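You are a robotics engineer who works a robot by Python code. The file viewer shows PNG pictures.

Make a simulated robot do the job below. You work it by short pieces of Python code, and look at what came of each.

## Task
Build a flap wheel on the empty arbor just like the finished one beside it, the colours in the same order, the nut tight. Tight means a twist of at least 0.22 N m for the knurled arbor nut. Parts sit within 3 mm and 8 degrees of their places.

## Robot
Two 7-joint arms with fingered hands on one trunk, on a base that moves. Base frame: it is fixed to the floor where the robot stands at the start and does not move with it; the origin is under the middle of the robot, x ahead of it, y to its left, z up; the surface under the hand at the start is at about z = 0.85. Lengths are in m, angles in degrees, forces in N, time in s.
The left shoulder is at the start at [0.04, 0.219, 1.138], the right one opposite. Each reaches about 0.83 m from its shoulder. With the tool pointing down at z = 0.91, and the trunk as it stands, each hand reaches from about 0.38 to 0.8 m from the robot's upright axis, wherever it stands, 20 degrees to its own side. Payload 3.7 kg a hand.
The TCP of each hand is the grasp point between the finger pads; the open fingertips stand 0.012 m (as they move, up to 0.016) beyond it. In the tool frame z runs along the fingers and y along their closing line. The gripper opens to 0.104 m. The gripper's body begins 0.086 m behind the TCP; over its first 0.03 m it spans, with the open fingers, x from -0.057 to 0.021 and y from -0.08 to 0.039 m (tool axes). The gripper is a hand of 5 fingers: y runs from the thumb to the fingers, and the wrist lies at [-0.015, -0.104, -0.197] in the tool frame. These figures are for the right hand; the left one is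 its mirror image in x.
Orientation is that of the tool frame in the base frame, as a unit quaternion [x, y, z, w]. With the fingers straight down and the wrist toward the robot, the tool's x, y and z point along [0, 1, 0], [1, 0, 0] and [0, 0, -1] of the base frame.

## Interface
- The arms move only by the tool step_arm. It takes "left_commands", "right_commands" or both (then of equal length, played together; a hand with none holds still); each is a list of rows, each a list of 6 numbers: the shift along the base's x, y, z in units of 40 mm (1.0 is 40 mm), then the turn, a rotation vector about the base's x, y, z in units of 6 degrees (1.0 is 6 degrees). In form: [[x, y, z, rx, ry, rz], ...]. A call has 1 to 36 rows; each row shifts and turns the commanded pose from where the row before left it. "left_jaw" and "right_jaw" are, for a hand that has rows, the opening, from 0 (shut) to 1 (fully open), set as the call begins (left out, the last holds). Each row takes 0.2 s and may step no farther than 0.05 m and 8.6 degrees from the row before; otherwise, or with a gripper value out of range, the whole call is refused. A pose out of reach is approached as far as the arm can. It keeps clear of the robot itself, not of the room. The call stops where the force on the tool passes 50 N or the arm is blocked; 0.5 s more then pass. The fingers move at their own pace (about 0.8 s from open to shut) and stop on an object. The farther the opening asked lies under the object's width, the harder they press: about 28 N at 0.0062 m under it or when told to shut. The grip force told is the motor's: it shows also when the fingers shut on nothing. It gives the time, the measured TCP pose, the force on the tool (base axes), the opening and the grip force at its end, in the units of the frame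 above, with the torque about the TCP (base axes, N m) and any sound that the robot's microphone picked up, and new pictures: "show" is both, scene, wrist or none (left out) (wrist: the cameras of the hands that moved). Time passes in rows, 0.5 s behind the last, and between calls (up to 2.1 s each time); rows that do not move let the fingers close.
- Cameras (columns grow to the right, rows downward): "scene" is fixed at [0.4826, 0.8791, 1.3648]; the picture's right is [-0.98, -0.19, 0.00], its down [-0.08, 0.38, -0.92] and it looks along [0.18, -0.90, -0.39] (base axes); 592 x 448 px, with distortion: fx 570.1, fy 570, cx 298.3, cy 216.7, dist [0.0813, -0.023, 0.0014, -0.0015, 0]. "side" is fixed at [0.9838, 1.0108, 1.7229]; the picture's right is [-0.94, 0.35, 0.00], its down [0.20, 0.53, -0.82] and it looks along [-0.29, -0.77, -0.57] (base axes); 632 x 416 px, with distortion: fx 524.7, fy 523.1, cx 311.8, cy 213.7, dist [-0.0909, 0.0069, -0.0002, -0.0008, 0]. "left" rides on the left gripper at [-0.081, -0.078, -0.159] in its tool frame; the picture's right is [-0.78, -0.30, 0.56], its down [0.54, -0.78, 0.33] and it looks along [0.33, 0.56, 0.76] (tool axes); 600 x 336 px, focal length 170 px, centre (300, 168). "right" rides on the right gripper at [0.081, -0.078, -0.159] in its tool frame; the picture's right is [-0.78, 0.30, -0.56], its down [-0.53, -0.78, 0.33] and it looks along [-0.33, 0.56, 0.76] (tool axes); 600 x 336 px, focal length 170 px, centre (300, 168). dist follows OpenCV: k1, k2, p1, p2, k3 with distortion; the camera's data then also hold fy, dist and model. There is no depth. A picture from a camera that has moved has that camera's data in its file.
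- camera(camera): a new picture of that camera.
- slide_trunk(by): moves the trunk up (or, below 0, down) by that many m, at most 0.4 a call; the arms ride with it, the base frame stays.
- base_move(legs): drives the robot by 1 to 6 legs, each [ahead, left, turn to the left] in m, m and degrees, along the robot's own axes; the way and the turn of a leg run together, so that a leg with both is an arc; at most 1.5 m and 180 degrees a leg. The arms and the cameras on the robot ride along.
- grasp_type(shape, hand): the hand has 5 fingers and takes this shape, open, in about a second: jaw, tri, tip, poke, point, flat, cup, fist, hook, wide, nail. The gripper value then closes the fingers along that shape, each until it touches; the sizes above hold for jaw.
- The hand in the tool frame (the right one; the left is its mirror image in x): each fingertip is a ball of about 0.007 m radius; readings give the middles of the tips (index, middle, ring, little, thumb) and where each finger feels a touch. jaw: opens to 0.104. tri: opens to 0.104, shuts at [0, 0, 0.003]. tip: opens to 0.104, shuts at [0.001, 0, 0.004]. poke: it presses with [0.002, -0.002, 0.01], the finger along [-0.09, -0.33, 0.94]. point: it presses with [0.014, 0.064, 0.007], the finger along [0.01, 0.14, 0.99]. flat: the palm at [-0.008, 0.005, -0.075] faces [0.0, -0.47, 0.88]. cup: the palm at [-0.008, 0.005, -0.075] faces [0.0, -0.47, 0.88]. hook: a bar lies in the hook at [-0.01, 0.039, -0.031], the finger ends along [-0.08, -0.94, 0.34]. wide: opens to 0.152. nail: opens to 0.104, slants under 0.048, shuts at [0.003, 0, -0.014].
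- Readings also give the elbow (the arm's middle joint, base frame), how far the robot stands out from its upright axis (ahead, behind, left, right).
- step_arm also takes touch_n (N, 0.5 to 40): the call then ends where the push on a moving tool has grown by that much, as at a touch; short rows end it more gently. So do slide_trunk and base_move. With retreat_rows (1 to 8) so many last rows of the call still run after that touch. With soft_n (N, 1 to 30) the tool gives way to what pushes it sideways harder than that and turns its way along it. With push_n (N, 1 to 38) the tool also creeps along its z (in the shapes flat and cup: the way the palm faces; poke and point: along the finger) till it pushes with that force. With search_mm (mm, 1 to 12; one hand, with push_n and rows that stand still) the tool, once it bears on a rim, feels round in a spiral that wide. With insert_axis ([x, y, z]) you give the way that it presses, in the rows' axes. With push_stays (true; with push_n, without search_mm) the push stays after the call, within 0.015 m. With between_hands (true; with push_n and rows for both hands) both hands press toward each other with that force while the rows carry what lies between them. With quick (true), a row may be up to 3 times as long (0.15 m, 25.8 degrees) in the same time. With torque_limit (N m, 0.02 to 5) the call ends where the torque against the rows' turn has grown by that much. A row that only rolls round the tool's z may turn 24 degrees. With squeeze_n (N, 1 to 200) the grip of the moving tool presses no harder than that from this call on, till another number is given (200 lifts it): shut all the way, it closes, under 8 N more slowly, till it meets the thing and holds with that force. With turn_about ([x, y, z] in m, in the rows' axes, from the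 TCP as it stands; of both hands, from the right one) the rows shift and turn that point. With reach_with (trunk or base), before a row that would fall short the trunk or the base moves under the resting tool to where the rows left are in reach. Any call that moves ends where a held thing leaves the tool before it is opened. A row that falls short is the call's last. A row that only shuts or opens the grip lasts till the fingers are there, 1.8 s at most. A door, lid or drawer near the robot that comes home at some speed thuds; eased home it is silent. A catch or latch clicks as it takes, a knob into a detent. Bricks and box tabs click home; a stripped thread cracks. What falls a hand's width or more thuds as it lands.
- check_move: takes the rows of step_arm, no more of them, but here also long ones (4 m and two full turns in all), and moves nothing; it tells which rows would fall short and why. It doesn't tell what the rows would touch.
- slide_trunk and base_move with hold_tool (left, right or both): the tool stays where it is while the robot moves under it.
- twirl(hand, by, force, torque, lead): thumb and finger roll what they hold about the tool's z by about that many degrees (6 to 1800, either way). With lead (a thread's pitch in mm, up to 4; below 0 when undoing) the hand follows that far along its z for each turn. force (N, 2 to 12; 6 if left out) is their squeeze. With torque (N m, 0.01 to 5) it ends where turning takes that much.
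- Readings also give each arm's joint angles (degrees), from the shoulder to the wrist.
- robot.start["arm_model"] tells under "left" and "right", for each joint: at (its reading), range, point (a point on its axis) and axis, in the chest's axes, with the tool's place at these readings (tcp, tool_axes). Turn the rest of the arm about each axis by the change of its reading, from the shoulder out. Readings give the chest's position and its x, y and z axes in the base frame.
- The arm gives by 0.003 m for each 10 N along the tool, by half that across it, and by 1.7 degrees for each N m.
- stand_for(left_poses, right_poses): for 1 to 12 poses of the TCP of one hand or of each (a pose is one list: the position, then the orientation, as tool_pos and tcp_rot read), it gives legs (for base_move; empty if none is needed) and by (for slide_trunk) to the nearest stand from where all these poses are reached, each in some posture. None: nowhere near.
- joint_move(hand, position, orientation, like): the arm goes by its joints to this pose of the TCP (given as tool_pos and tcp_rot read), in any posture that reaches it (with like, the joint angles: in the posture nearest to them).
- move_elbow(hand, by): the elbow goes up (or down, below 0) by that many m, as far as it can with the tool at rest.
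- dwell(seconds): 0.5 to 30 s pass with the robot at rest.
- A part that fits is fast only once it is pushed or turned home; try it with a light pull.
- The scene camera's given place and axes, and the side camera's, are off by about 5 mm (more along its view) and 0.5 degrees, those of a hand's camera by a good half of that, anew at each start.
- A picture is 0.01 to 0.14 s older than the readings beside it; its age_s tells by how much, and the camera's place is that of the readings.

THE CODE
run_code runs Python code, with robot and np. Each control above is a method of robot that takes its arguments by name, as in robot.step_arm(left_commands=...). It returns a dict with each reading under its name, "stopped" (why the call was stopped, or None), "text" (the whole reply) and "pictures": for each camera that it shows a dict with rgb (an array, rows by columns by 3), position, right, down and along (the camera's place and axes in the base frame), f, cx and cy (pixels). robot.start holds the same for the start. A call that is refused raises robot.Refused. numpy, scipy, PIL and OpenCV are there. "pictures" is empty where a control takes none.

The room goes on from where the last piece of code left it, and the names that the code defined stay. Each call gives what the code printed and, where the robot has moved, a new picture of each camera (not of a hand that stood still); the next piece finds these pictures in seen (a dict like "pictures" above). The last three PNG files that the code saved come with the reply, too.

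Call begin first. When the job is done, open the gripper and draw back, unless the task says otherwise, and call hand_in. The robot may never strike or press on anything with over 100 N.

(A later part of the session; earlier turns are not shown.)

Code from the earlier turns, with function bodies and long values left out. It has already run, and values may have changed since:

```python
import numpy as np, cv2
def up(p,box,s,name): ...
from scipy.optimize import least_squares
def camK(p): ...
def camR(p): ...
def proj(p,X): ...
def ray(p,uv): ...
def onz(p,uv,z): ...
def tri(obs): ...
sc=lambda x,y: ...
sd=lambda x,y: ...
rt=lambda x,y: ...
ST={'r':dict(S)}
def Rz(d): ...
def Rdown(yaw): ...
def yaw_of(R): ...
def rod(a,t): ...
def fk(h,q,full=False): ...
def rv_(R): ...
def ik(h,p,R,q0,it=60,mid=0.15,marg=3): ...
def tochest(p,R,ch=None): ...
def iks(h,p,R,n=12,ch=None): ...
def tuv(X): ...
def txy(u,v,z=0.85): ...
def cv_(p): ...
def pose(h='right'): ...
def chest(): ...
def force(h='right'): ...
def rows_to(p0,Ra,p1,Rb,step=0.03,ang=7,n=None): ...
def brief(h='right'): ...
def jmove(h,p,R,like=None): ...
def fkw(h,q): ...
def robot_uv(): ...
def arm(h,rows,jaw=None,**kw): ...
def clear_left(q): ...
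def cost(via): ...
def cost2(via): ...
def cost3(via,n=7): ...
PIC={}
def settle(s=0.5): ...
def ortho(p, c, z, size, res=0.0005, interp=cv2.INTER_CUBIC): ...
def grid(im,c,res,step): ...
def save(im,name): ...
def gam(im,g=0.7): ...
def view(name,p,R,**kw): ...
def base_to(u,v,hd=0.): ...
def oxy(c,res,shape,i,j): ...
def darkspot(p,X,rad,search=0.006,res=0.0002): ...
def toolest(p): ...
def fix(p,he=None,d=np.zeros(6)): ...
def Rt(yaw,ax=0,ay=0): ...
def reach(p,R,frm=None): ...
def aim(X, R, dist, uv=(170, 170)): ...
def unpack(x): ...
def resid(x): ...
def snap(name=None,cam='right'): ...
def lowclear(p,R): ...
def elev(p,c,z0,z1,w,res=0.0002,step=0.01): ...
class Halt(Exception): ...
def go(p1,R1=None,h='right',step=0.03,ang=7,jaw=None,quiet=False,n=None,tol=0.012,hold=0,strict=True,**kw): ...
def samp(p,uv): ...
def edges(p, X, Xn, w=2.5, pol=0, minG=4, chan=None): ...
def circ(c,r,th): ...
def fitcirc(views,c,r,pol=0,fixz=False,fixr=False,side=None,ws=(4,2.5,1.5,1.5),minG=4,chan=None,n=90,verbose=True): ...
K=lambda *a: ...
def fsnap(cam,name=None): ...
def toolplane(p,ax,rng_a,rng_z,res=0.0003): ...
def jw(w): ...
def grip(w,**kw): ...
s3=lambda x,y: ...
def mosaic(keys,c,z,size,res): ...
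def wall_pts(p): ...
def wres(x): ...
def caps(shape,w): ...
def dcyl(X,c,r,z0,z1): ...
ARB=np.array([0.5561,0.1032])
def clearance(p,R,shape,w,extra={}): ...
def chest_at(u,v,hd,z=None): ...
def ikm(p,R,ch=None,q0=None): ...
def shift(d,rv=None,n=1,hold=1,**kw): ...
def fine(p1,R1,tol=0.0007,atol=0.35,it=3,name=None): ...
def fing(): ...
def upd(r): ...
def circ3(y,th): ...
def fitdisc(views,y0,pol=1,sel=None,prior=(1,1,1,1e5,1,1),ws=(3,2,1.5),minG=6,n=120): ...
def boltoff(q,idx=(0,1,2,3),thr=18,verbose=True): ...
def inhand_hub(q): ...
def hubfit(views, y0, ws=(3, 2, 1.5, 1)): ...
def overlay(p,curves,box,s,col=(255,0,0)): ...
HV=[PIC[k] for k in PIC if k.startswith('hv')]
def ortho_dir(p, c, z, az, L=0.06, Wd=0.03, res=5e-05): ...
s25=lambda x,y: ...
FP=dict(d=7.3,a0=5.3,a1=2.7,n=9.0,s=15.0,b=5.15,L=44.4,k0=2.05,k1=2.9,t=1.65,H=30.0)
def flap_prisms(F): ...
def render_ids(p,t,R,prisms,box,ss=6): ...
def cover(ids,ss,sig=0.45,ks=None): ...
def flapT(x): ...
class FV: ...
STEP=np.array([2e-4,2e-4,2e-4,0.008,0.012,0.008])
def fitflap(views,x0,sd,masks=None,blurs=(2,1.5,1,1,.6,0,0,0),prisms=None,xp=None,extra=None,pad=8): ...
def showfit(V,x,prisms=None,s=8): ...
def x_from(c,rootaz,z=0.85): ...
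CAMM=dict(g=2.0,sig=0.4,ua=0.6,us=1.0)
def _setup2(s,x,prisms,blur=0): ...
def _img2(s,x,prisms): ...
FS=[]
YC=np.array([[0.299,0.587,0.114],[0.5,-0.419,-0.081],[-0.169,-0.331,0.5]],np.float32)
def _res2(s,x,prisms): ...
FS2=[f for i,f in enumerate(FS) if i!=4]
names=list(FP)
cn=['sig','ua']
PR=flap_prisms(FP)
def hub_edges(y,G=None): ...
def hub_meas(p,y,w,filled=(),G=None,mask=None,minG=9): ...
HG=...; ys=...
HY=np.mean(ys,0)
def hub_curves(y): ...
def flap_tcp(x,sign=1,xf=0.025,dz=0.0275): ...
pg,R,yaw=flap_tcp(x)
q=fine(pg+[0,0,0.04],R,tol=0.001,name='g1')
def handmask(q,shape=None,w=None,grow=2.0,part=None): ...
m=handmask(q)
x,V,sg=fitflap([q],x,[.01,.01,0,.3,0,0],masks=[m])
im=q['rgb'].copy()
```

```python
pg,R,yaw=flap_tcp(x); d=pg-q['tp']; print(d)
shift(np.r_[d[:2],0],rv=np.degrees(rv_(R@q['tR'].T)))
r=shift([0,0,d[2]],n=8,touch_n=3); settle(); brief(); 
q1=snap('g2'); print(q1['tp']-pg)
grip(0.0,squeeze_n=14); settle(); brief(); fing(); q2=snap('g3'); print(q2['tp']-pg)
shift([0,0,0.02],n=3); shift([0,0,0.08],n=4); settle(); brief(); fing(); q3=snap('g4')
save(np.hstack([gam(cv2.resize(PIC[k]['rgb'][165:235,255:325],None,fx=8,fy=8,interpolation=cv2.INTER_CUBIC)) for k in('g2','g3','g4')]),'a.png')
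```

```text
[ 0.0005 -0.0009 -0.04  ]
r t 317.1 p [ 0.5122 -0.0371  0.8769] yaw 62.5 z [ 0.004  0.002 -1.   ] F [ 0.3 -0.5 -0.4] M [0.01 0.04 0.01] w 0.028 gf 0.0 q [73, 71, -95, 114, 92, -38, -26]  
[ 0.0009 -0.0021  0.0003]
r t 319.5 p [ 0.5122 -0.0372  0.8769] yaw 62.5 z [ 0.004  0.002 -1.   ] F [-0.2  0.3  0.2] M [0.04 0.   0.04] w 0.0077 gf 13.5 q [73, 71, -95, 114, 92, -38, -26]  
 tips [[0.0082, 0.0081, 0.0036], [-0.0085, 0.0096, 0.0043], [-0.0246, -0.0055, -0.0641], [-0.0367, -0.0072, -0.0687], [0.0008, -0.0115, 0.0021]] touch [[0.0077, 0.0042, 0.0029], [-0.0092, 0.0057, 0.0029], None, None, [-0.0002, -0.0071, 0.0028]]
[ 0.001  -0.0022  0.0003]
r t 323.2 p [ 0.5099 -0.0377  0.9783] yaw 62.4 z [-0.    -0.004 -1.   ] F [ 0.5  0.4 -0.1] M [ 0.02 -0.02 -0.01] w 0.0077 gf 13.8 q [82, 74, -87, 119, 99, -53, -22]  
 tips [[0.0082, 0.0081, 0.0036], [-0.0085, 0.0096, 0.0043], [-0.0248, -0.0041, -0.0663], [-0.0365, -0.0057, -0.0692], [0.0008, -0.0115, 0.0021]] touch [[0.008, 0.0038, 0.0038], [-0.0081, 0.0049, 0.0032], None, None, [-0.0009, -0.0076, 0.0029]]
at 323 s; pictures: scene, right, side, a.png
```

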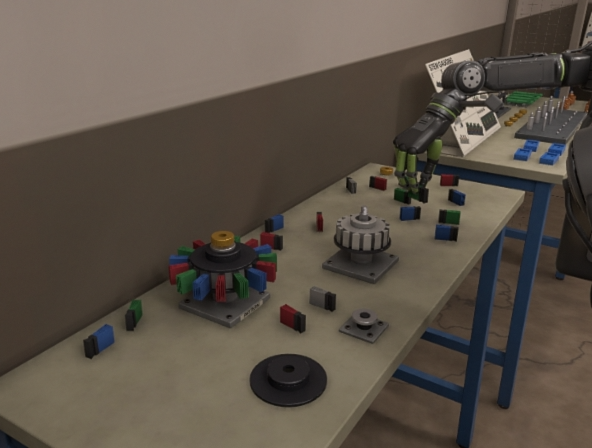

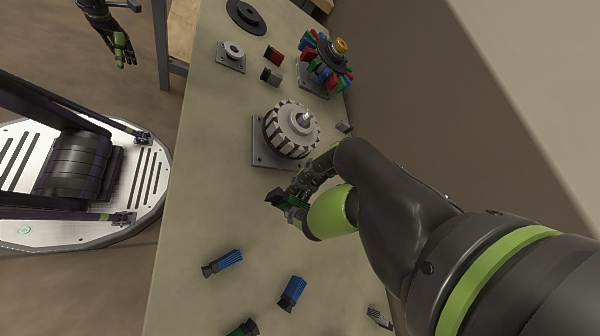

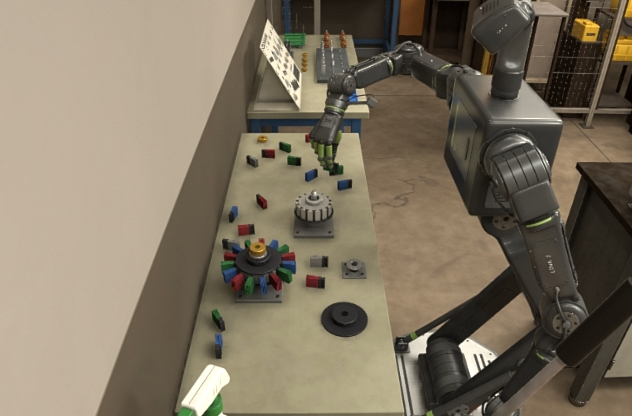

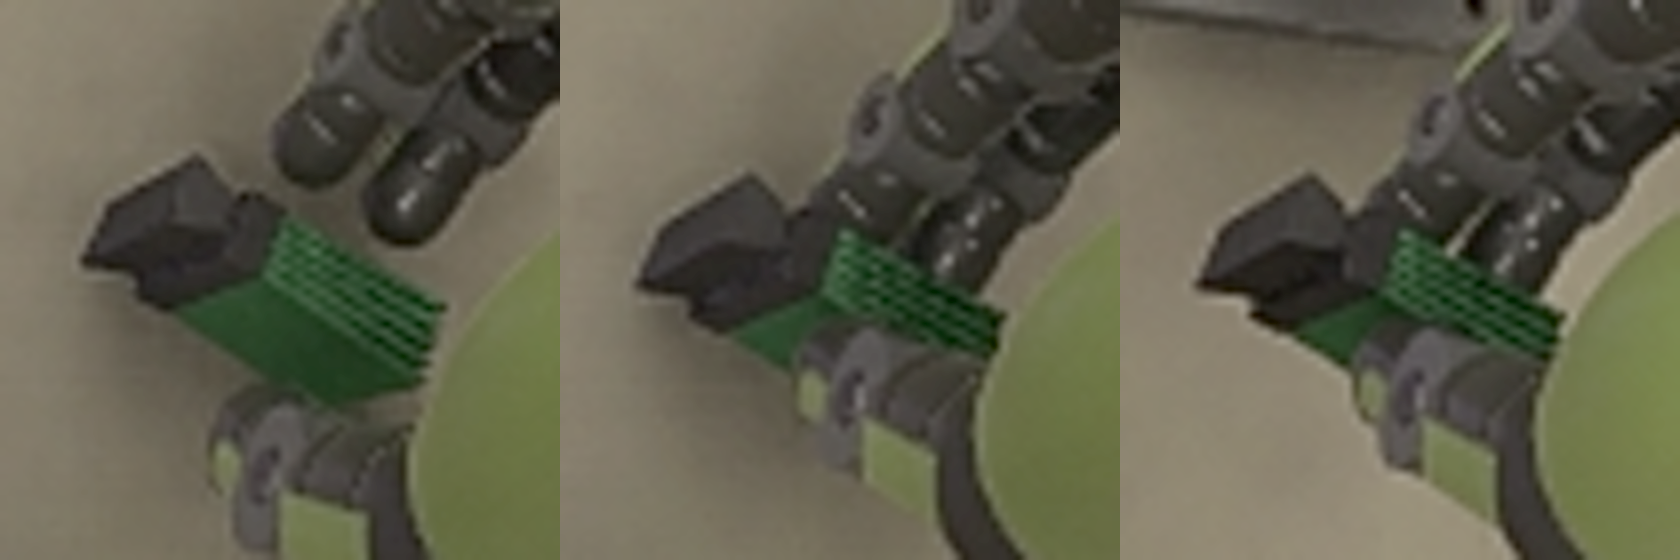

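```python
def flapmask(q,x,w=None,inner=True):
    mt=handmask(q,'tri',0.011 if w is None else w,1.5,'thumb'); mf=handmask(q,'tri',0.011 if w is None else w,2.0,'fingers')
    ids=render_ids(q,*flapT(x),PR,(240,150,340,250),2); sil=np.zeros((336,600),np.uint8); sil[150:250,240:340]=cv2.resize((ids>0).astype(np.float32),(100,100),interpolation=cv2.INTER_AREA)>0.9
    sil=cv2.erode(sil,np.ones((3,3),np.uint8))>0
    # palm / thumb base always hide
    return mt|(mf&~sil)
def x2tool(q,x):
    t,R=flapT(x); return q['tR'].T@(t-q['tp']),q['tR'].T@R
def tool2x(q,lt,lR):
    t=q['tp']+q['tR']@lt; R=q['tR']@lR; a=np.arctan2(R[1,0],R[0,0]); rv=rv_(Rz(-np.degrees(a))@R)
    return np.r_[t,a+rv[2],rv[0],rv[1]]
LR0={1:np.array([[-1,0,0],[0,1,0],[0,0,-1.]]),-1:np.array([[1,0,0],[0,-1,0],[0,0,-1.]])}
def showl(lt,lR,sign=1): return 'root-in-tool mm %s  rot(roll,pitch,yaw) %s'%((lt*1e3).round(2),np.degrees(rv_(LR0[sign].T@lR)).round(1))
xa,V,sg=fitflap([PIC['g2']],x,[.01,.01,0,.3,0,0],masks=[flapmask(PIC['g2'],x,0.028)],blurs=(1.5,1,.6,0,0,0)); print(showl(*x2tool(PIC['g2'],xa)),V[0].err); Vs=[showfit(V,xa,s=7)]
xb,V,sg=fitflap([PIC['g2']],xa,[.01,.01,0.003,.3,0.05,0.05],masks=[flapmask(PIC['g2'],x,0.028)],blurs=(.6,0,0,0)); print(showl(*x2tool(PIC['g2'],xb)),V[0].err,sg)
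lt,lR=x2tool(PIC['g2'],xa)
for k in('g3','g4'):
    q=PIC[k]; x0=tool2x(q,np.r_[lt[0],-0.0015,lt[2]],LR0[1])
    for sd in([.005,.005,0,.2,0,0],[.005,.005,0,.2,0.05,0.05],[.005,.005,0.002,.2,0.05,0.05]):
        xx,V,sg=fitflap([q],x0,sd,masks=[flapmask(q,x0)],blurs=(1.5,1,.6,0,0,0,0)); print(k,showl(*x2tool(q,xx)),round(V[0].err,2),(sg[:3]*1e3).round(2),np.degrees(sg[3:]).round(2))
    Vs.append(showfit(V,xx,s=7))
W=max(o.shape[1] for o in Vs); save(np.vstack([np.pad(o,((0,0),(0,W-o.shape[1]),(0,0))) for o in Vs]),'a.png')
```

```text
root-in-tool mm [26.6   0.37 27.72]  rot(roll,pitch,yaw) [-0.2  0.2 -0.7] 9.017435073852539
root-in-tool mm [26.29  0.81 28.61]  rot(roll,pitch,yaw) [ 0.6 -0.1 -0.2] 8.626561164855957 [0.0002 0.0001 0.0003 0.0059 0.0059 0.0078]
g3 root-in-tool mm [25.92 -2.49 27.72]  rot(roll,pitch,yaw) [0.  0.  0.9] 9.21 [0.12 0.11 0.  ] [0.32 0.   0.  ]
g3 root-in-tool mm [25.92 -3.14 27.71]  rot(roll,pitch,yaw) [-1.7 -0.5  0.7] 8.55 [0.12 0.09 0.  ] [0.36 0.32 0.42]
g3 root-in-tool mm [26.07 -3.33 27.2 ]  rot(roll,pitch,yaw) [-1.7 -0.6  0.6] 8.64 [0.16 0.13 0.36] [0.41 0.39 0.44]
g4 root-in-tool mm [25.93 -2.48 27.72]  rot(roll,pitch,yaw) [ 0.  -0.   1.2] 9.2 [0.09 0.09 0.  ] [0.23 0.   0.  ]
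g4 root-in-tool mm [25.81 -2.82 27.72]  rot(roll,pitch,yaw) [-1.3 -0.5  0.8] 8.01 [0.09 0.07 0.  ] [0.24 0.21 0.31]
g4 root-in-tool mm [25.39 -2.24 29.17]  rot(roll,pitch,yaw) [-1.4 -0.4  0.7] 8.02 [0.16 0.09 0.27] [0.24 0.23 0.34]
at 323 s; pictures: a.png
```

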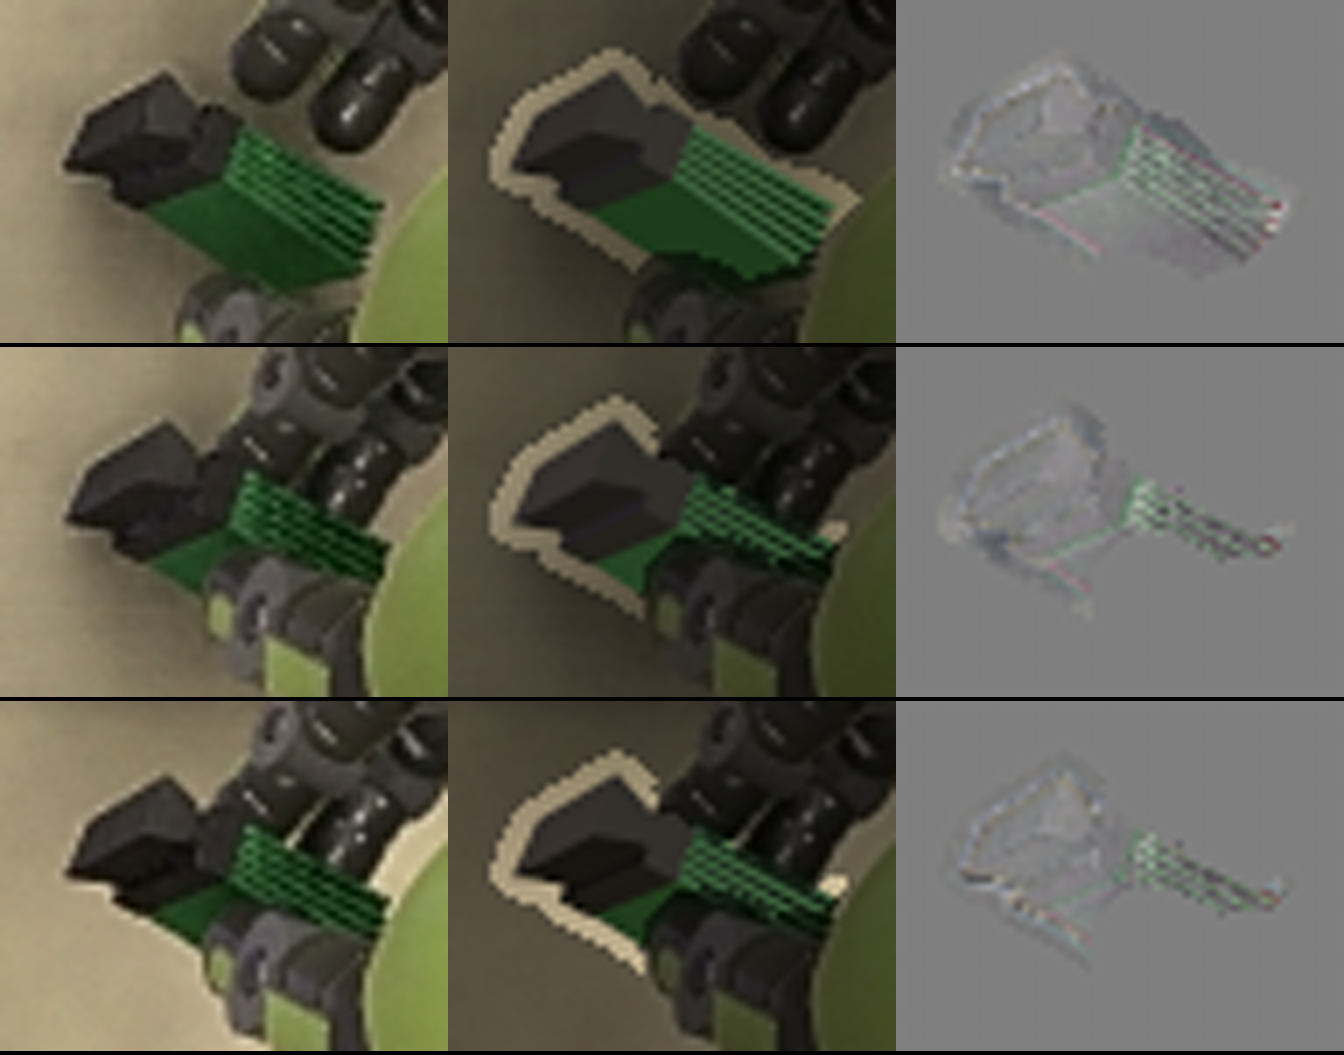

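```python
def fithub(q,y0,mask=None,ws=(3,2,1.2,1),sdz=0.0005,verbose=True):
    y=np.array(y0,float); y00=y.copy()
    for w in ws:
        m,nn,ok=hub_meas(q,y,w,mask=mask)
        f=lambda z:np.r_[((proj(q,hub_edges(z)[0])-m)*nn).sum(1)[ok],(z[2]-HZ)/sdz*0.3,(z[:2]-y00[:2])/0.002*0.3]
        s=least_squares(f,y,x_scale=[1e-3]*3+[1e-2],loss='cauchy',f_scale=0.25 if w<2 else 0.6); y=s.x
    qual=(int(ok.sum()),float(np.median(np.abs(s.fun[:-3]))))
    if verbose: print('  hub',y[:3],'phase %.2f'%np.degrees(y[3]),'n %d mad %.2f'%qual)
    return y,qual
HZ=0.9337; R0S=0.0426
def slot_pose(y,k,h):
    a=y[3]+np.radians(24*k); return np.r_[y[:2]+R0S*np.array([np.cos(a),np.sin(a)]),y[2]+h],Rz(np.degrees(a))
def tool_for(t,Rf,lt,lR):
    R=Rf@lR.T; return t-R@lt,R
def heldmask(q,lt,lR):
    m=handmask(q,'tri',0.011,2.5); ids=render_ids(q,q['tp']+q['tR']@lt,q['tR']@lR,PR,(240,150,340,250),1)
    sil=np.zeros((336,600),np.uint8); sil[150:250,240:340]=ids>0
    return m|(cv2.dilate(sil,np.ones((5,5),np.uint8))>0)
def err_slot(q,y,k,h,lt,lR):
    t,Rf=slot_pose(y,k,h); e=Rf.T@(q['tp']+q['tR']@lt-t); rv=np.degrees(rv_(Rf.T@q['tR']@lR)); return e,rv,Rf
q=PIC['g4']; x0=tool2x(q,np.r_[lt[0],-0.0025,lt[2]],LR0[1]); xx,V,sg=fitflap([q],x0,[.005,.005,0,.2,0.03,0.03],masks=[flapmask(q,x0)],blurs=(1,.6,0,0,0,0)); LT,LRm=x2tool(q,xx); print(showl(LT,LRm))
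k=13
p1,R1=tool_for(*slot_pose(HY,k,0.03),LT,LRm); print(p1,yaw_of(R1),clearance(p1-[0,0,0.045],R1,'tri',0.02))
go(p1+[0,0,0.005],R1); p1,R1=tool_for(*slot_pose(HY,k,0.006),LT,LRm); go(p1,R1,step=0.01)
for h in(0.006,0.004,0.002,0.002,0.002):
    settle(); q=snap('i1'); y,_=fithub(q,HY,heldmask(q,LT,LRm)); e,rv,Rf=err_slot(q,y,k,h,LT,LRm); print('err r,t,z mm',(e*1e3).round(2),'rot',rv.round(2))
    if h==0.002 and np.hypot(*e[:2])<0.0002: break
    shift(-Rf@e)
save(overlay(q,hub_curves(y)+[q['tp']+q['tR']@(LT+V_[[0,1,2,3,0]]@LRm.T).T.T.T if False else (q['tp']+(LT+V_[[0,1,2,3,0]]@LRm.T)@q['tR'].T) for V_,_ in PR[:3]],(190,130,320,240),9),'a.png')
```

```text
root-in-tool mm [25.83 -2.75 27.72]  rot(roll,pitch,yaw) [-0.9 -0.7  0.7]
[0.5989 0.0492 0.991 ] 35.44666801840688 {'wall': 172.9, 'pat': 191.7, 'arb': 49.2}
r t 324.7 p [0.6025 0.0532 0.9966] yaw 35.1 z [ 0.01  0.02 -1.  ] F [ 1.5 -0.2 -0.2] M [ 0.   -0.01 -0.01] w 0.0065 gf 14.0 q [87, 52, -88, 112, 70, -56, 31]  
r t 326.1 p [0.5957 0.0477 0.965 ] yaw 35.8 z [ 0.005  0.015 -1.   ] F [ 0.4  0.3 -1. ] M [ 0.03  0.01 -0.03] w 0.0066 gf 14.4 q [83, 53, -89, 113, 66, -53, 31]  
  hub [0.5562 0.1032 0.9337] phase -5.71 n 180 mad 0.08
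err r,t,z mm [-0.62 -3.13 -1.85] rot [-0.22 -0.09  0.2 ]
  hub [0.5576 0.1041 0.9339] phase -5.78 n 185 mad 0.09
err r,t,z mm [ 0.73 -0.5   2.91] rot [-0.17 -0.14  0.26]
  hub [0.5566 0.1036 0.9336] phase -5.73 n 177 mad 0.08
err r,t,z mm [-0.75 -0.46  1.92] rot [-0.22 -0.2   0.19]
  hub [0.5567 0.1038 0.934 ] phase -5.75 n 172 mad 0.08
err r,t,z mm [ 0.37 -0.22 -1.  ] rot [-0.24 -0.15  0.18]
  hub [0.5573 0.1037 0.9335] phase -5.73 n 181 mad 0.10
err r,t,z mm [-0.23  0.73  0.76] rot [-0.26 -0.11  0.19]
at 332 s; pictures: scene, right, side, a.png
```

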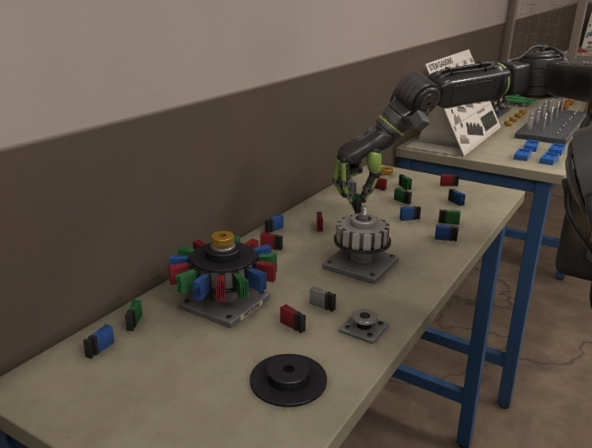

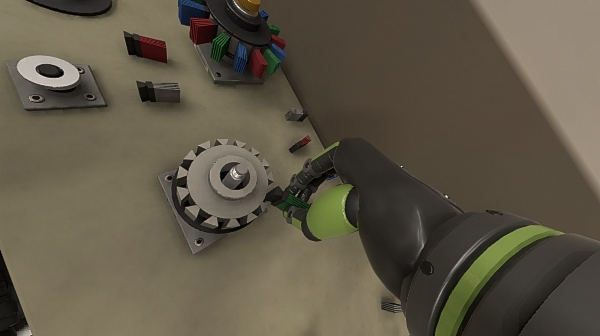

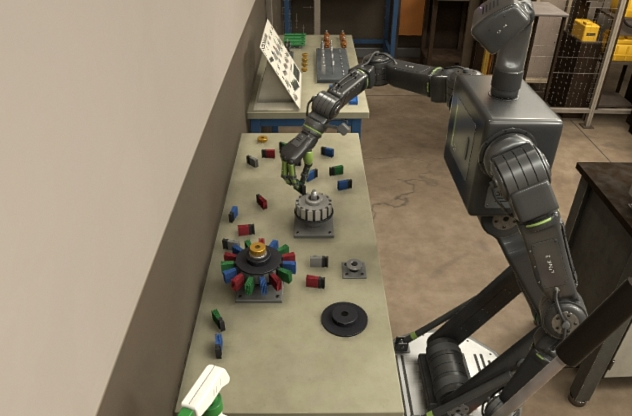

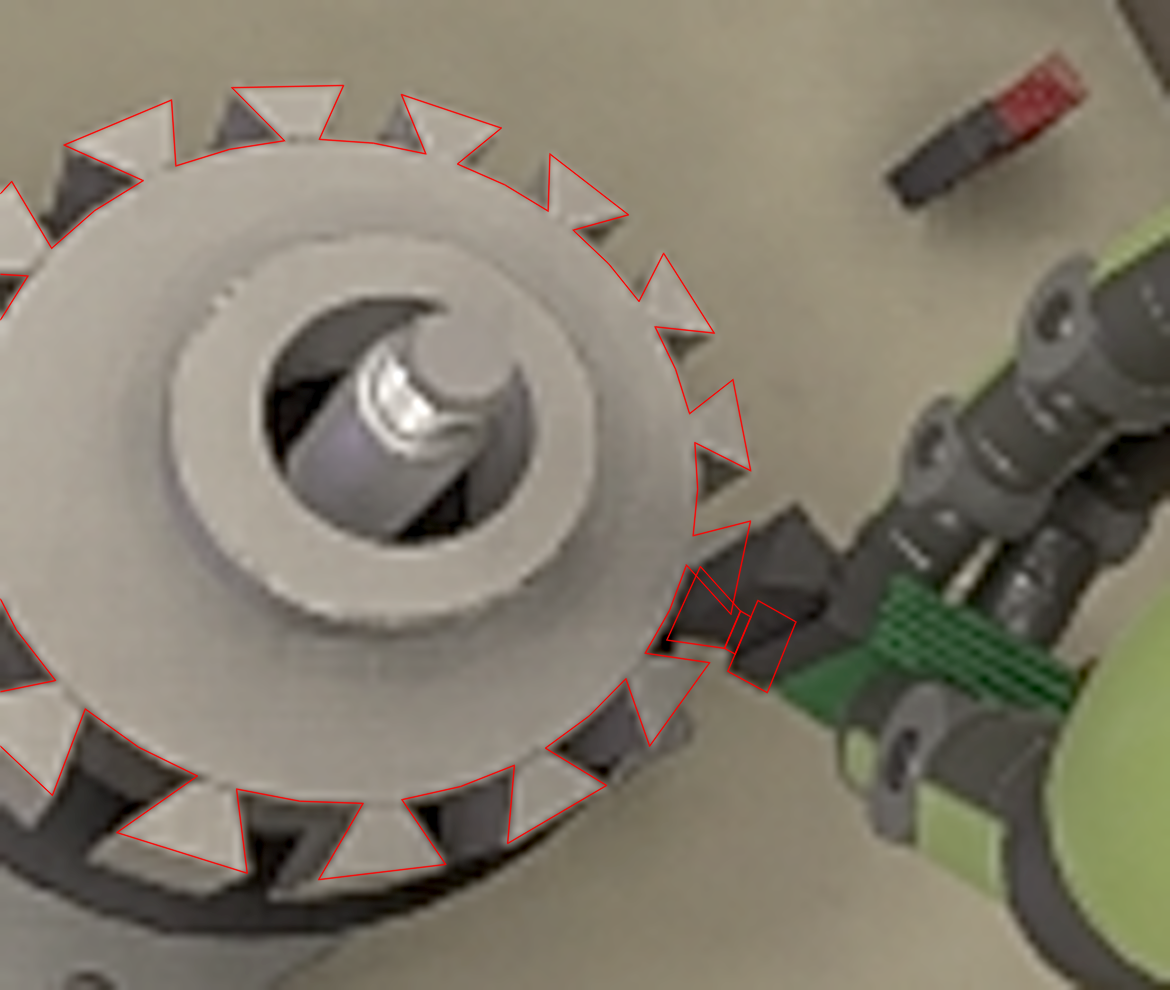

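```python
def meas(k,h=0.0,s=0.5,verbose=True,tag=''):
    global HY
    if s: settle(s)
    q=snap('i1'); y,ql=fithub(q,HY,heldmask(q,LT,LRm),verbose=False); e,rv,Rf=err_slot(q,y,k,h,LT,LRm)
    if ql[1]<0.2 and ql[0]>60: HY=np.r_[0.7*HY[:3]+0.3*y[:3],y[3]]
    if verbose: print(tag,'e(r,t,z)',(e*1e3).round(2),'rot',rv.round(1),'ph %.2f n%d %.2f'%(np.degrees(y[3]),*ql),'F',force()[0].round(1))
    return e,rv,Rf,q,y
shift([0,0,0.005]); meas(k)
meas(k,s=1.5,tag='wait')
for dz in(-0.5,-0.5,-0.5,-0.5,-0.5,-0.5,3,-1,-1,-1,3):
    shift([0,0,dz*1e-3]); meas(k,tag='dz %.1f'%dz)
for dz in(-3,3,-3,3):
    shift([0,0,dz*1e-3],n=6); meas(k,tag='slow %.1f'%dz)
for dz in(-3,3,-3,3):
    shift([0,0,dz*1e-3],n=3,touch_n=3); meas(k,tag='touch %.1f'%dz)
```

```text
e(r,t,z) [ 0.69 -0.35  6.4 ] rot [-0.3 -0.2  0.2] ph -5.76 n185 0.08 F [ 0.3 -0.2  1.1]
wait e(r,t,z) [ 0.64 -0.43  6.35] rot [-0.3 -0.2  0.2] ph -5.71 n175 0.08 F [-0.4  0.1 -0.6]
dz -0.5 e(r,t,z) [ 0.68 -0.46  6.37] rot [-0.3 -0.2  0.2] ph -5.71 n179 0.08 F [ 0.6 -0.2  0.5]
dz -0.5 e(r,t,z) [ 0.74 -0.18  5.47] rot [-0.3 -0.1  0.2] ph -5.75 n172 0.08 F [ 0.9 -0.1  0.6]
dz -0.5 e(r,t,z) [0.81 0.17 4.56] rot [-0.2 -0.2  0.2] ph -5.70 n165 0.07 F [0.4 0.  0.3]
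dz -0.5 e(r,t,z) [0.81 0.17 4.68] rot [-0.2 -0.2  0.2] ph -5.72 n174 0.08 F [-0.  -0.4  0. ]
dz -0.5 e(r,t,z) [1.99 0.44 3.65] rot [-0.2 -0.1  0.2] ph -5.69 n189 0.08 F [ 0.1 -0.3 -0.6]
dz -0.5 e(r,t,z) [1.99 0.43 3.73] rot [-0.2 -0.1  0.2] ph -5.68 n192 0.09 F [ 0.1 -0.2 -0.6]
dz 3.0 e(r,t,z) [2.04 0.75 5.84] rot [-0.2 -0.2  0.2] ph -5.76 n181 0.09 F [ 0.4 -0.  -0.6]
dz -1.0 e(r,t,z) [2.09 0.06 5.82] rot [-0.2 -0.1  0.2] ph -5.73 n178 0.08 F [ 0.   0.  -0.2]
dz -1.0 e(r,t,z) [1.12 0.39 5.21] rot [-0.2 -0.1  0.2] ph -5.74 n179 0.07 F [-0.3 -0.9  0.2]
dz -1.0 e(r,t,z) [1.19 0.7  3.38] rot [-0.2 -0.2  0.2] ph -5.75 n184 0.07 F [-0.3 -0.  -0.9]
dz 3.0 e(r,t,z) [0.93 0.44 6.4 ] rot [-0.2 -0.1  0.2] ph -5.70 n178 0.07 F [ 0.2 -0.3  0.1]
slow -3.0 e(r,t,z) [0.86 0.22 4.05] rot [-0.2 -0.1  0.2] ph -5.69 n177 0.07 F [-1.2 -0.   0.1]
slow 3.0 e(r,t,z) [1.16 0.23 7.02] rot [-0.2 -0.1  0.2] ph -5.72 n172 0.06 F [-0.  -0.2  0.8]
slow -3.0 e(r,t,z) [1.45 0.54 3.6 ] rot [-0.3 -0.1  0.2] ph -5.76 n184 0.07 F [ 0.3 -0.2  0.4]
slow 3.0 e(r,t,z) [0.63 0.88 5.24] rot [-0.3 -0.1  0.2] ph -5.75 n183 0.08 F [ 0.4  0.7 -0.1]
touch -3.0 e(r,t,z) [1.27 0.31 3.15] rot [-0.2 -0.1  0.2] ph -5.67 n173 0.08 F [ 0.1 -0.4 -1.1]
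touch 3.0 e(r,t,z) [1.4  0.11 6.18] rot [-0.2 -0.2  0.2] ph -5.70 n180 0.09 F [-0.5  0.5  1.1]
touch -3.0 e(r,t,z) [ 0.05 -0.04  3.03] rot [-0.2 -0.1  0.2] ph -5.72 n176 0.08 F [ 0.6 -0.3  0.2]
touch 3.0 e(r,t,z) [ 0.2  -0.32  6.73] rot [-0.2 -0.2  0.2] ph -5.69 n185 0.06 F [ 0.8  0.5 -0.6]
at 361 s; pictures: scene, right, side
```

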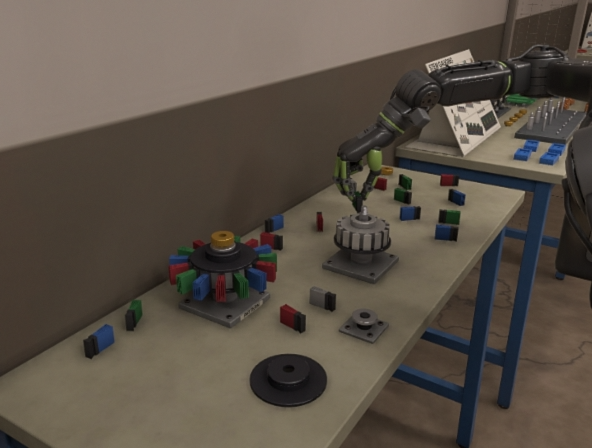

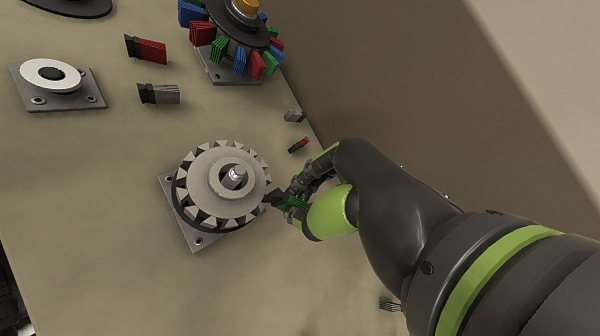

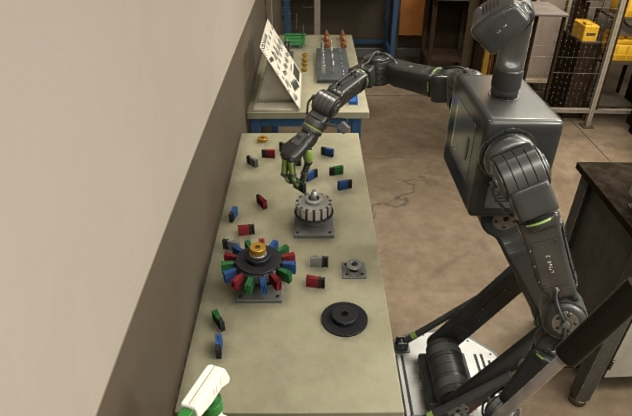

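```python
e,rv,Rf,q,y=meas(k,s=0)
shift(-Rf@np.array([0.0009,0.0002,e[2]-0.002]))
for i in range(6):
    e,rv,Rf,q,y=meas(k,tag='al')
    if np.hypot(*e[:2])<0.00035 and e[2]<0.0025: break
    shift(-Rf@(np.r_[e[:2]*0.6,(e[2]-0.0015)*0.7]))
r=shift([0,0,-e[2]-0.003],n=9,touch_n=2); print(r['stopped'])
e,rv,Rf,q,y=meas(k,tag='after'); fing()
def shown(q,y,s=12,box=(245,170,320,235)):
    a=overlay(q,hub_curves(y)+[(q['tp']+(LT+V_[[0,1,2,3,0]]@LRm.T)@q['tR'].T) for V_,_ in PR[:3]]+[(q['tp']+(LT+V_[[4,5,6,7,4]]@LRm.T)@q['tR'].T) for V_,_ in PR[:3]],box,s)
    return np.hstack([a,overlay(q,[],box,s)])
save(shown(q,y,10),'a.png')
```

```text
e(r,t,z) [ 0.2  -0.31  6.73] rot [-0.2 -0.2  0.2] ph -5.71 n179 0.06 F [ 0.8  0.5 -0.6]
al e(r,t,z) [ 0.29 -0.    1.75] rot [-0.2 -0.1  0.2] ph -5.70 n176 0.10 F [-0.9  0.2  0.1]
None
after e(r,t,z) [ 0.01  0.55 -1.96] rot [-0.2 -0.1  0.2] ph -5.71 n177 0.09 F [-0.2 -0.2  0.2]
 tips [[0.0085, 0.0076, 0.0038], [-0.0076, 0.01, 0.0042], [-0.0248, -0.0041, -0.0663], [-0.0365, -0.0057, -0.0692], [-0.0002, -0.0129, 0.0025]] touch [[0.0078, 0.0028, 0.0046], [-0.0098, 0.0044, 0.003], None, None, [0.0003, -0.0077, 0.0037]]
at 364 s; pictures: scene, right, side, a.png
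```

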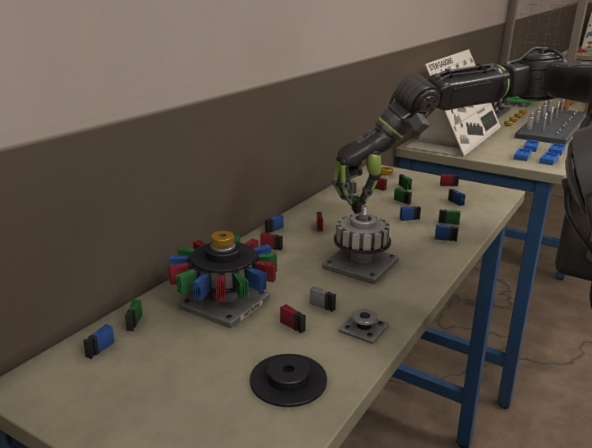

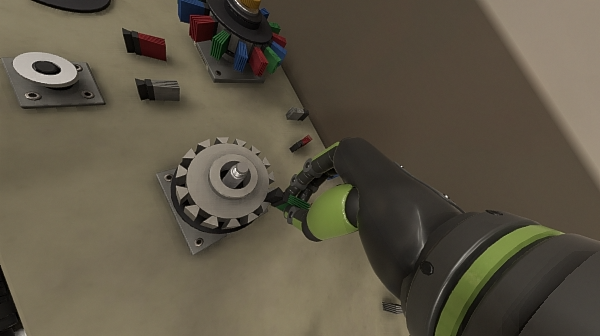

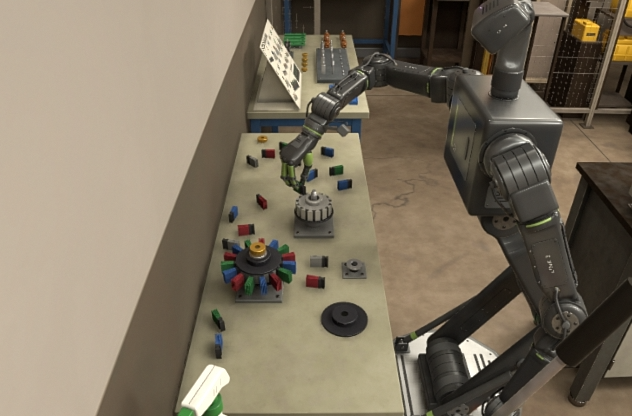

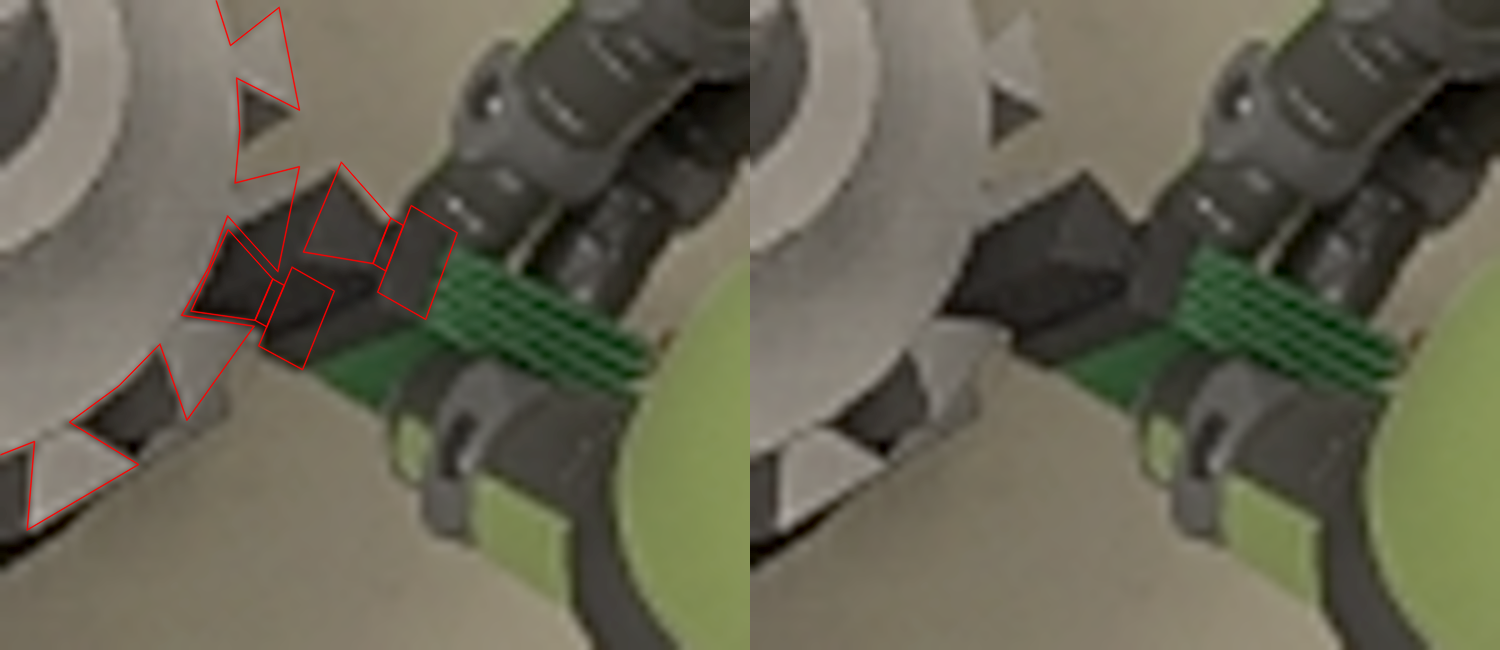

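```python
r=shift([0,0,-0.013],n=10,touch_n=2.5); print(r['stopped'])
e,rv,Rf,q,y=meas(k,tag='deep'); A=shown(q,y,8)
r=grip(0.017); print(r['text'][-200:] if 'sound' in r['text'] else ''); brief(); fing()
shift([0,0,0.025],n=3); settle(); q2=snap('i2')
y2,_=fithub(q2,HY,handmask(q2))
t,Rf=slot_pose(y2,k,-0.029)
def flapcur(t,Rf): return [t+V_[[4,5,6,7,4]]@Rf.T for V_,_ in PR[:4]+PR[-1:]]
B=overlay(q2,flapcur(t,Rf),(230,170,305,235),8); B=np.hstack([B,overlay(q2,[],(230,170,305,235),8)])
save(np.vstack([A,B]),'a.png'); up(fsnap('scene'),(320,180,410,280),8,'b.png')
```

```text
None
deep e(r,t,z) [ -0.04  -0.05 -15.66] rot [-0.2 -0.1  0.2] ph -5.72 n176 0.09 F [-0.9 -0.4 -0.5]

r t 368.7 p [0.5995 0.0496 0.945 ] yaw 35.8 z [ 0.005  0.015 -1.   ] F [-0.5 -0.1  0.5] M [ 0.01 -0.02  0.01] w 0.0171 gf 0.0 q [80, 52, -90, 111, 64, -51, 31]  
 tips [[0.0087, 0.0157, 0.0044], [-0.0087, 0.0148, 0.0037], [-0.0244, -0.0061, -0.057], [-0.0365, -0.0081, -0.0624], [-0.0002, -0.0156, 0.0032]] touch None
  hub [0.5579 0.1031 0.934 ] phase -5.72 n 188 mad 0.08
at 370 s; pictures: scene, right, side, a.png, b.png
```

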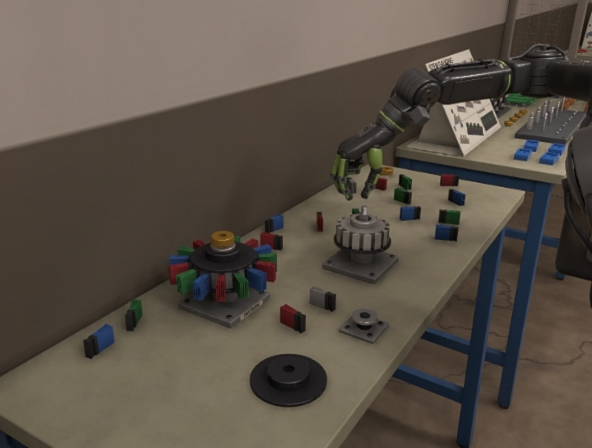

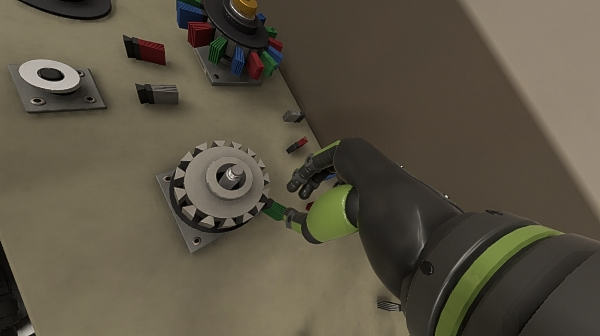

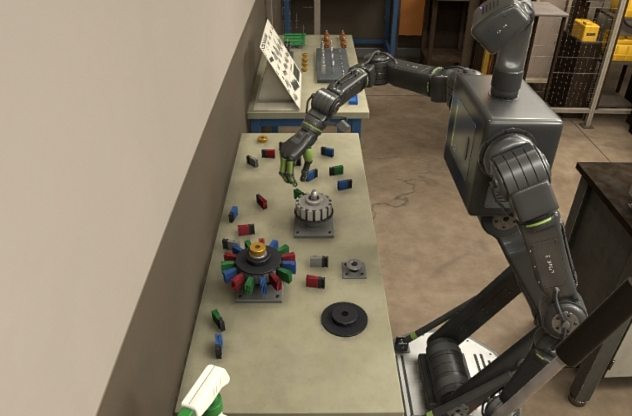

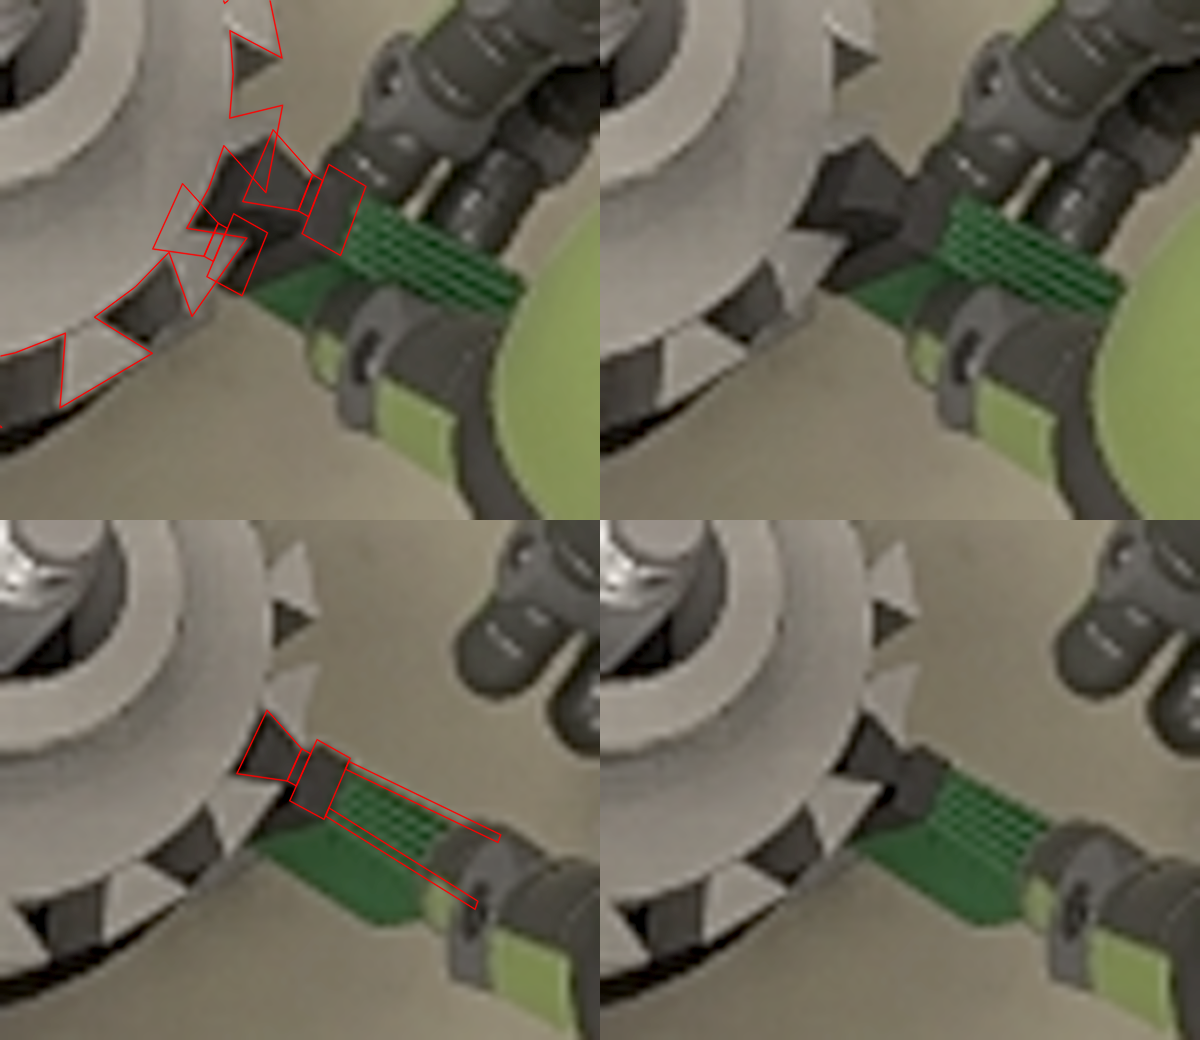

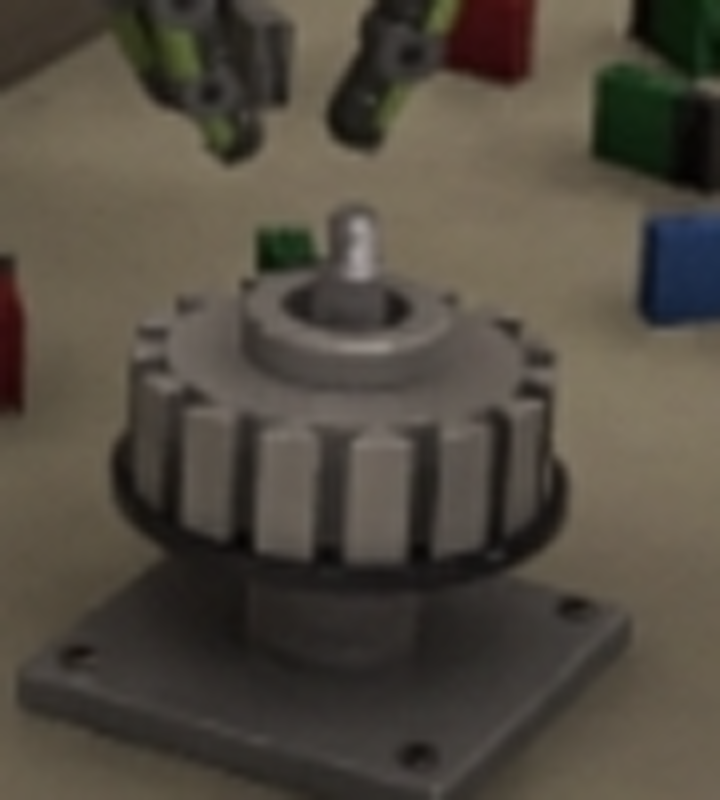

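```python
shift([0,0,0.05],n=3)
FILLED={13:'G'}
rough={'B2':((0.465,-0.10),195,'c3'),'B3':((0.565,-0.159),223,'s4'),'G4':((0.484,-0.1886),20,'s4'),'G5':((0.617,-0.247),165,'s4'),'G6':((0.652,-0.345),-42,'s3'),'R7':((0.705,-0.297),-14,'s2'),'B8':((0.5085,-0.3172),-30,'s3'),'R9':((0.55,-0.43),200,'s3'),'R10':((0.705,-0.003),-57,'h1'),'B11':((0.787,0.058),82,'h1'),'R12':((0.738,0.135),192,'c4'),'R13':((0.555,0.347),167,'p1'),'G14':((0.77,0.472),125,'l2'),'B15':((0.757,0.548),100,'l2'),'X1':((0.755,-0.246),-37,'s2'),'X2':((0.767,0.208),-17,'p1'),'X3':((0.545,0.274),178,'p1')}
rough['B2']=((0.465,-0.10),195,'g1'); rough['R9']=(onz(PIC['s3'],s25(642,590),0.868)[:2],200,'s3')
def quickerr(q,x,mask=None):
    v=FV(q,x,PR,mask,10,band=5); v.setup(x,PR,1.0); return v.err
def fit_table(q,x0,mask=None,multi=True):
    best=None
    for da in((0,-12,12) if multi else (0,)):
        x=x0.copy(); c=x[:2]+0.0222*np.array([np.cos(x[3]),np.sin(x[3])]); x[3]+=np.radians(da); x[:2]=c-0.0222*np.array([np.cos(x[3]),np.sin(x[3])])
        x,V,sg=fitflap([q],x,[.01,.01,0,.3,0,0],masks=[mask],blurs=(3,2.5,2,1.5,1,1,.6,0,0) if multi else (2,1.5,1,1,.6,0,0),pad=12)
        if best is None or V[0].err<best[1][0].err: best=(x,V)
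    return best
FL={}; tiles=[]
for n,(c,az,kk) in rough.items():
    q=PIC[kk]; x,V=fit_table(q,x_from(c,az)); FL[n]=x
    print(n,kk,x[:2],'centre',x[:2]+0.0222*np.array([np.cos(x[3]),np.sin(x[3])]),'root az %.1f'%((np.degrees(x[3])+180)%360),'err %.1f'%V[0].err)
    uv=proj(q,flapT(x)[0]+flapT(x)[1]@[0.022,0,0.015])[0].astype(int); uv=np.clip(uv,[35,35],[565,301])
    im=overlay(q,flapcur(*flapT(x)),(uv[0]-35,uv[1]-35,uv[0]+35,uv[1]+35),4,(255,255,0)); cv2.putText(im,n,(5,20),0,0.7,(255,255,255),2); tiles.append(im)
tiles.append(tiles[0]*0)
save(np.vstack([np.hstack(tiles[i:i+6]) for i in range(0,18,6)]),'a.png')
```

```text
B2 g1 [ 0.4381 -0.1065] centre [ 0.459  -0.0991] root az 199.6 err 11.1
B3 s4 [ 0.547  -0.1738] centre [ 0.5632 -0.1587] root az 223.1 err 9.7
G4 s4 [ 0.5039 -0.1798] centre [ 0.483  -0.1875] root az 20.2 err 8.9
G5 s4 [ 0.5988 -0.2452] centre [ 0.6201 -0.2513] root az 164.1 err 8.1
G6 s3 [ 0.6696 -0.363 ] centre [ 0.6529 -0.3484] root az 318.9 err 18.2
R7 s2 [ 0.7325 -0.305 ] centre [ 0.7104 -0.3033] root az 355.6 err 11.4
B8 s3 [ 0.5277 -0.3278] centre [ 0.5084 -0.3169] root az 330.6 err 12.4
R9 s3 [ 0.5437 -0.4395] centre [ 0.5626 -0.4278] root az 211.6 err 9.2
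R10 h1 [ 0.7223 -0.0228] centre [ 0.7101 -0.0042] root az 303.3 err 10.6
B11 h1 [0.7903 0.0823] centre [0.7861 0.0605] root az 79.0 err 12.0
R12 c4 [0.7179 0.1318] centre [0.7398 0.1358] root az 190.3 err 12.6
R13 p1 [0.5317 0.3542] centre [0.5534 0.3495] root az 167.7 err 12.5
G14 l2 [0.7576 0.4956] centre [0.7693 0.4768] root az 121.9 err 7.2
B15 l2 [0.7562 0.5734] centre [0.7588 0.5514] root az 96.8 err 10.4
X1 s2 [ 0.7772 -0.2654] centre [ 0.7609 -0.2503] root az 317.2 err 11.1
X2 p1 [0.7943 0.2047] centre [0.7723 0.2069] root az 354.4 err 14.9
X3 p1 [0.5215 0.2743] centre [0.5436 0.2732] root az 177.2 err 12.6
at 371 s; pictures: scene, right, side, a.png
```

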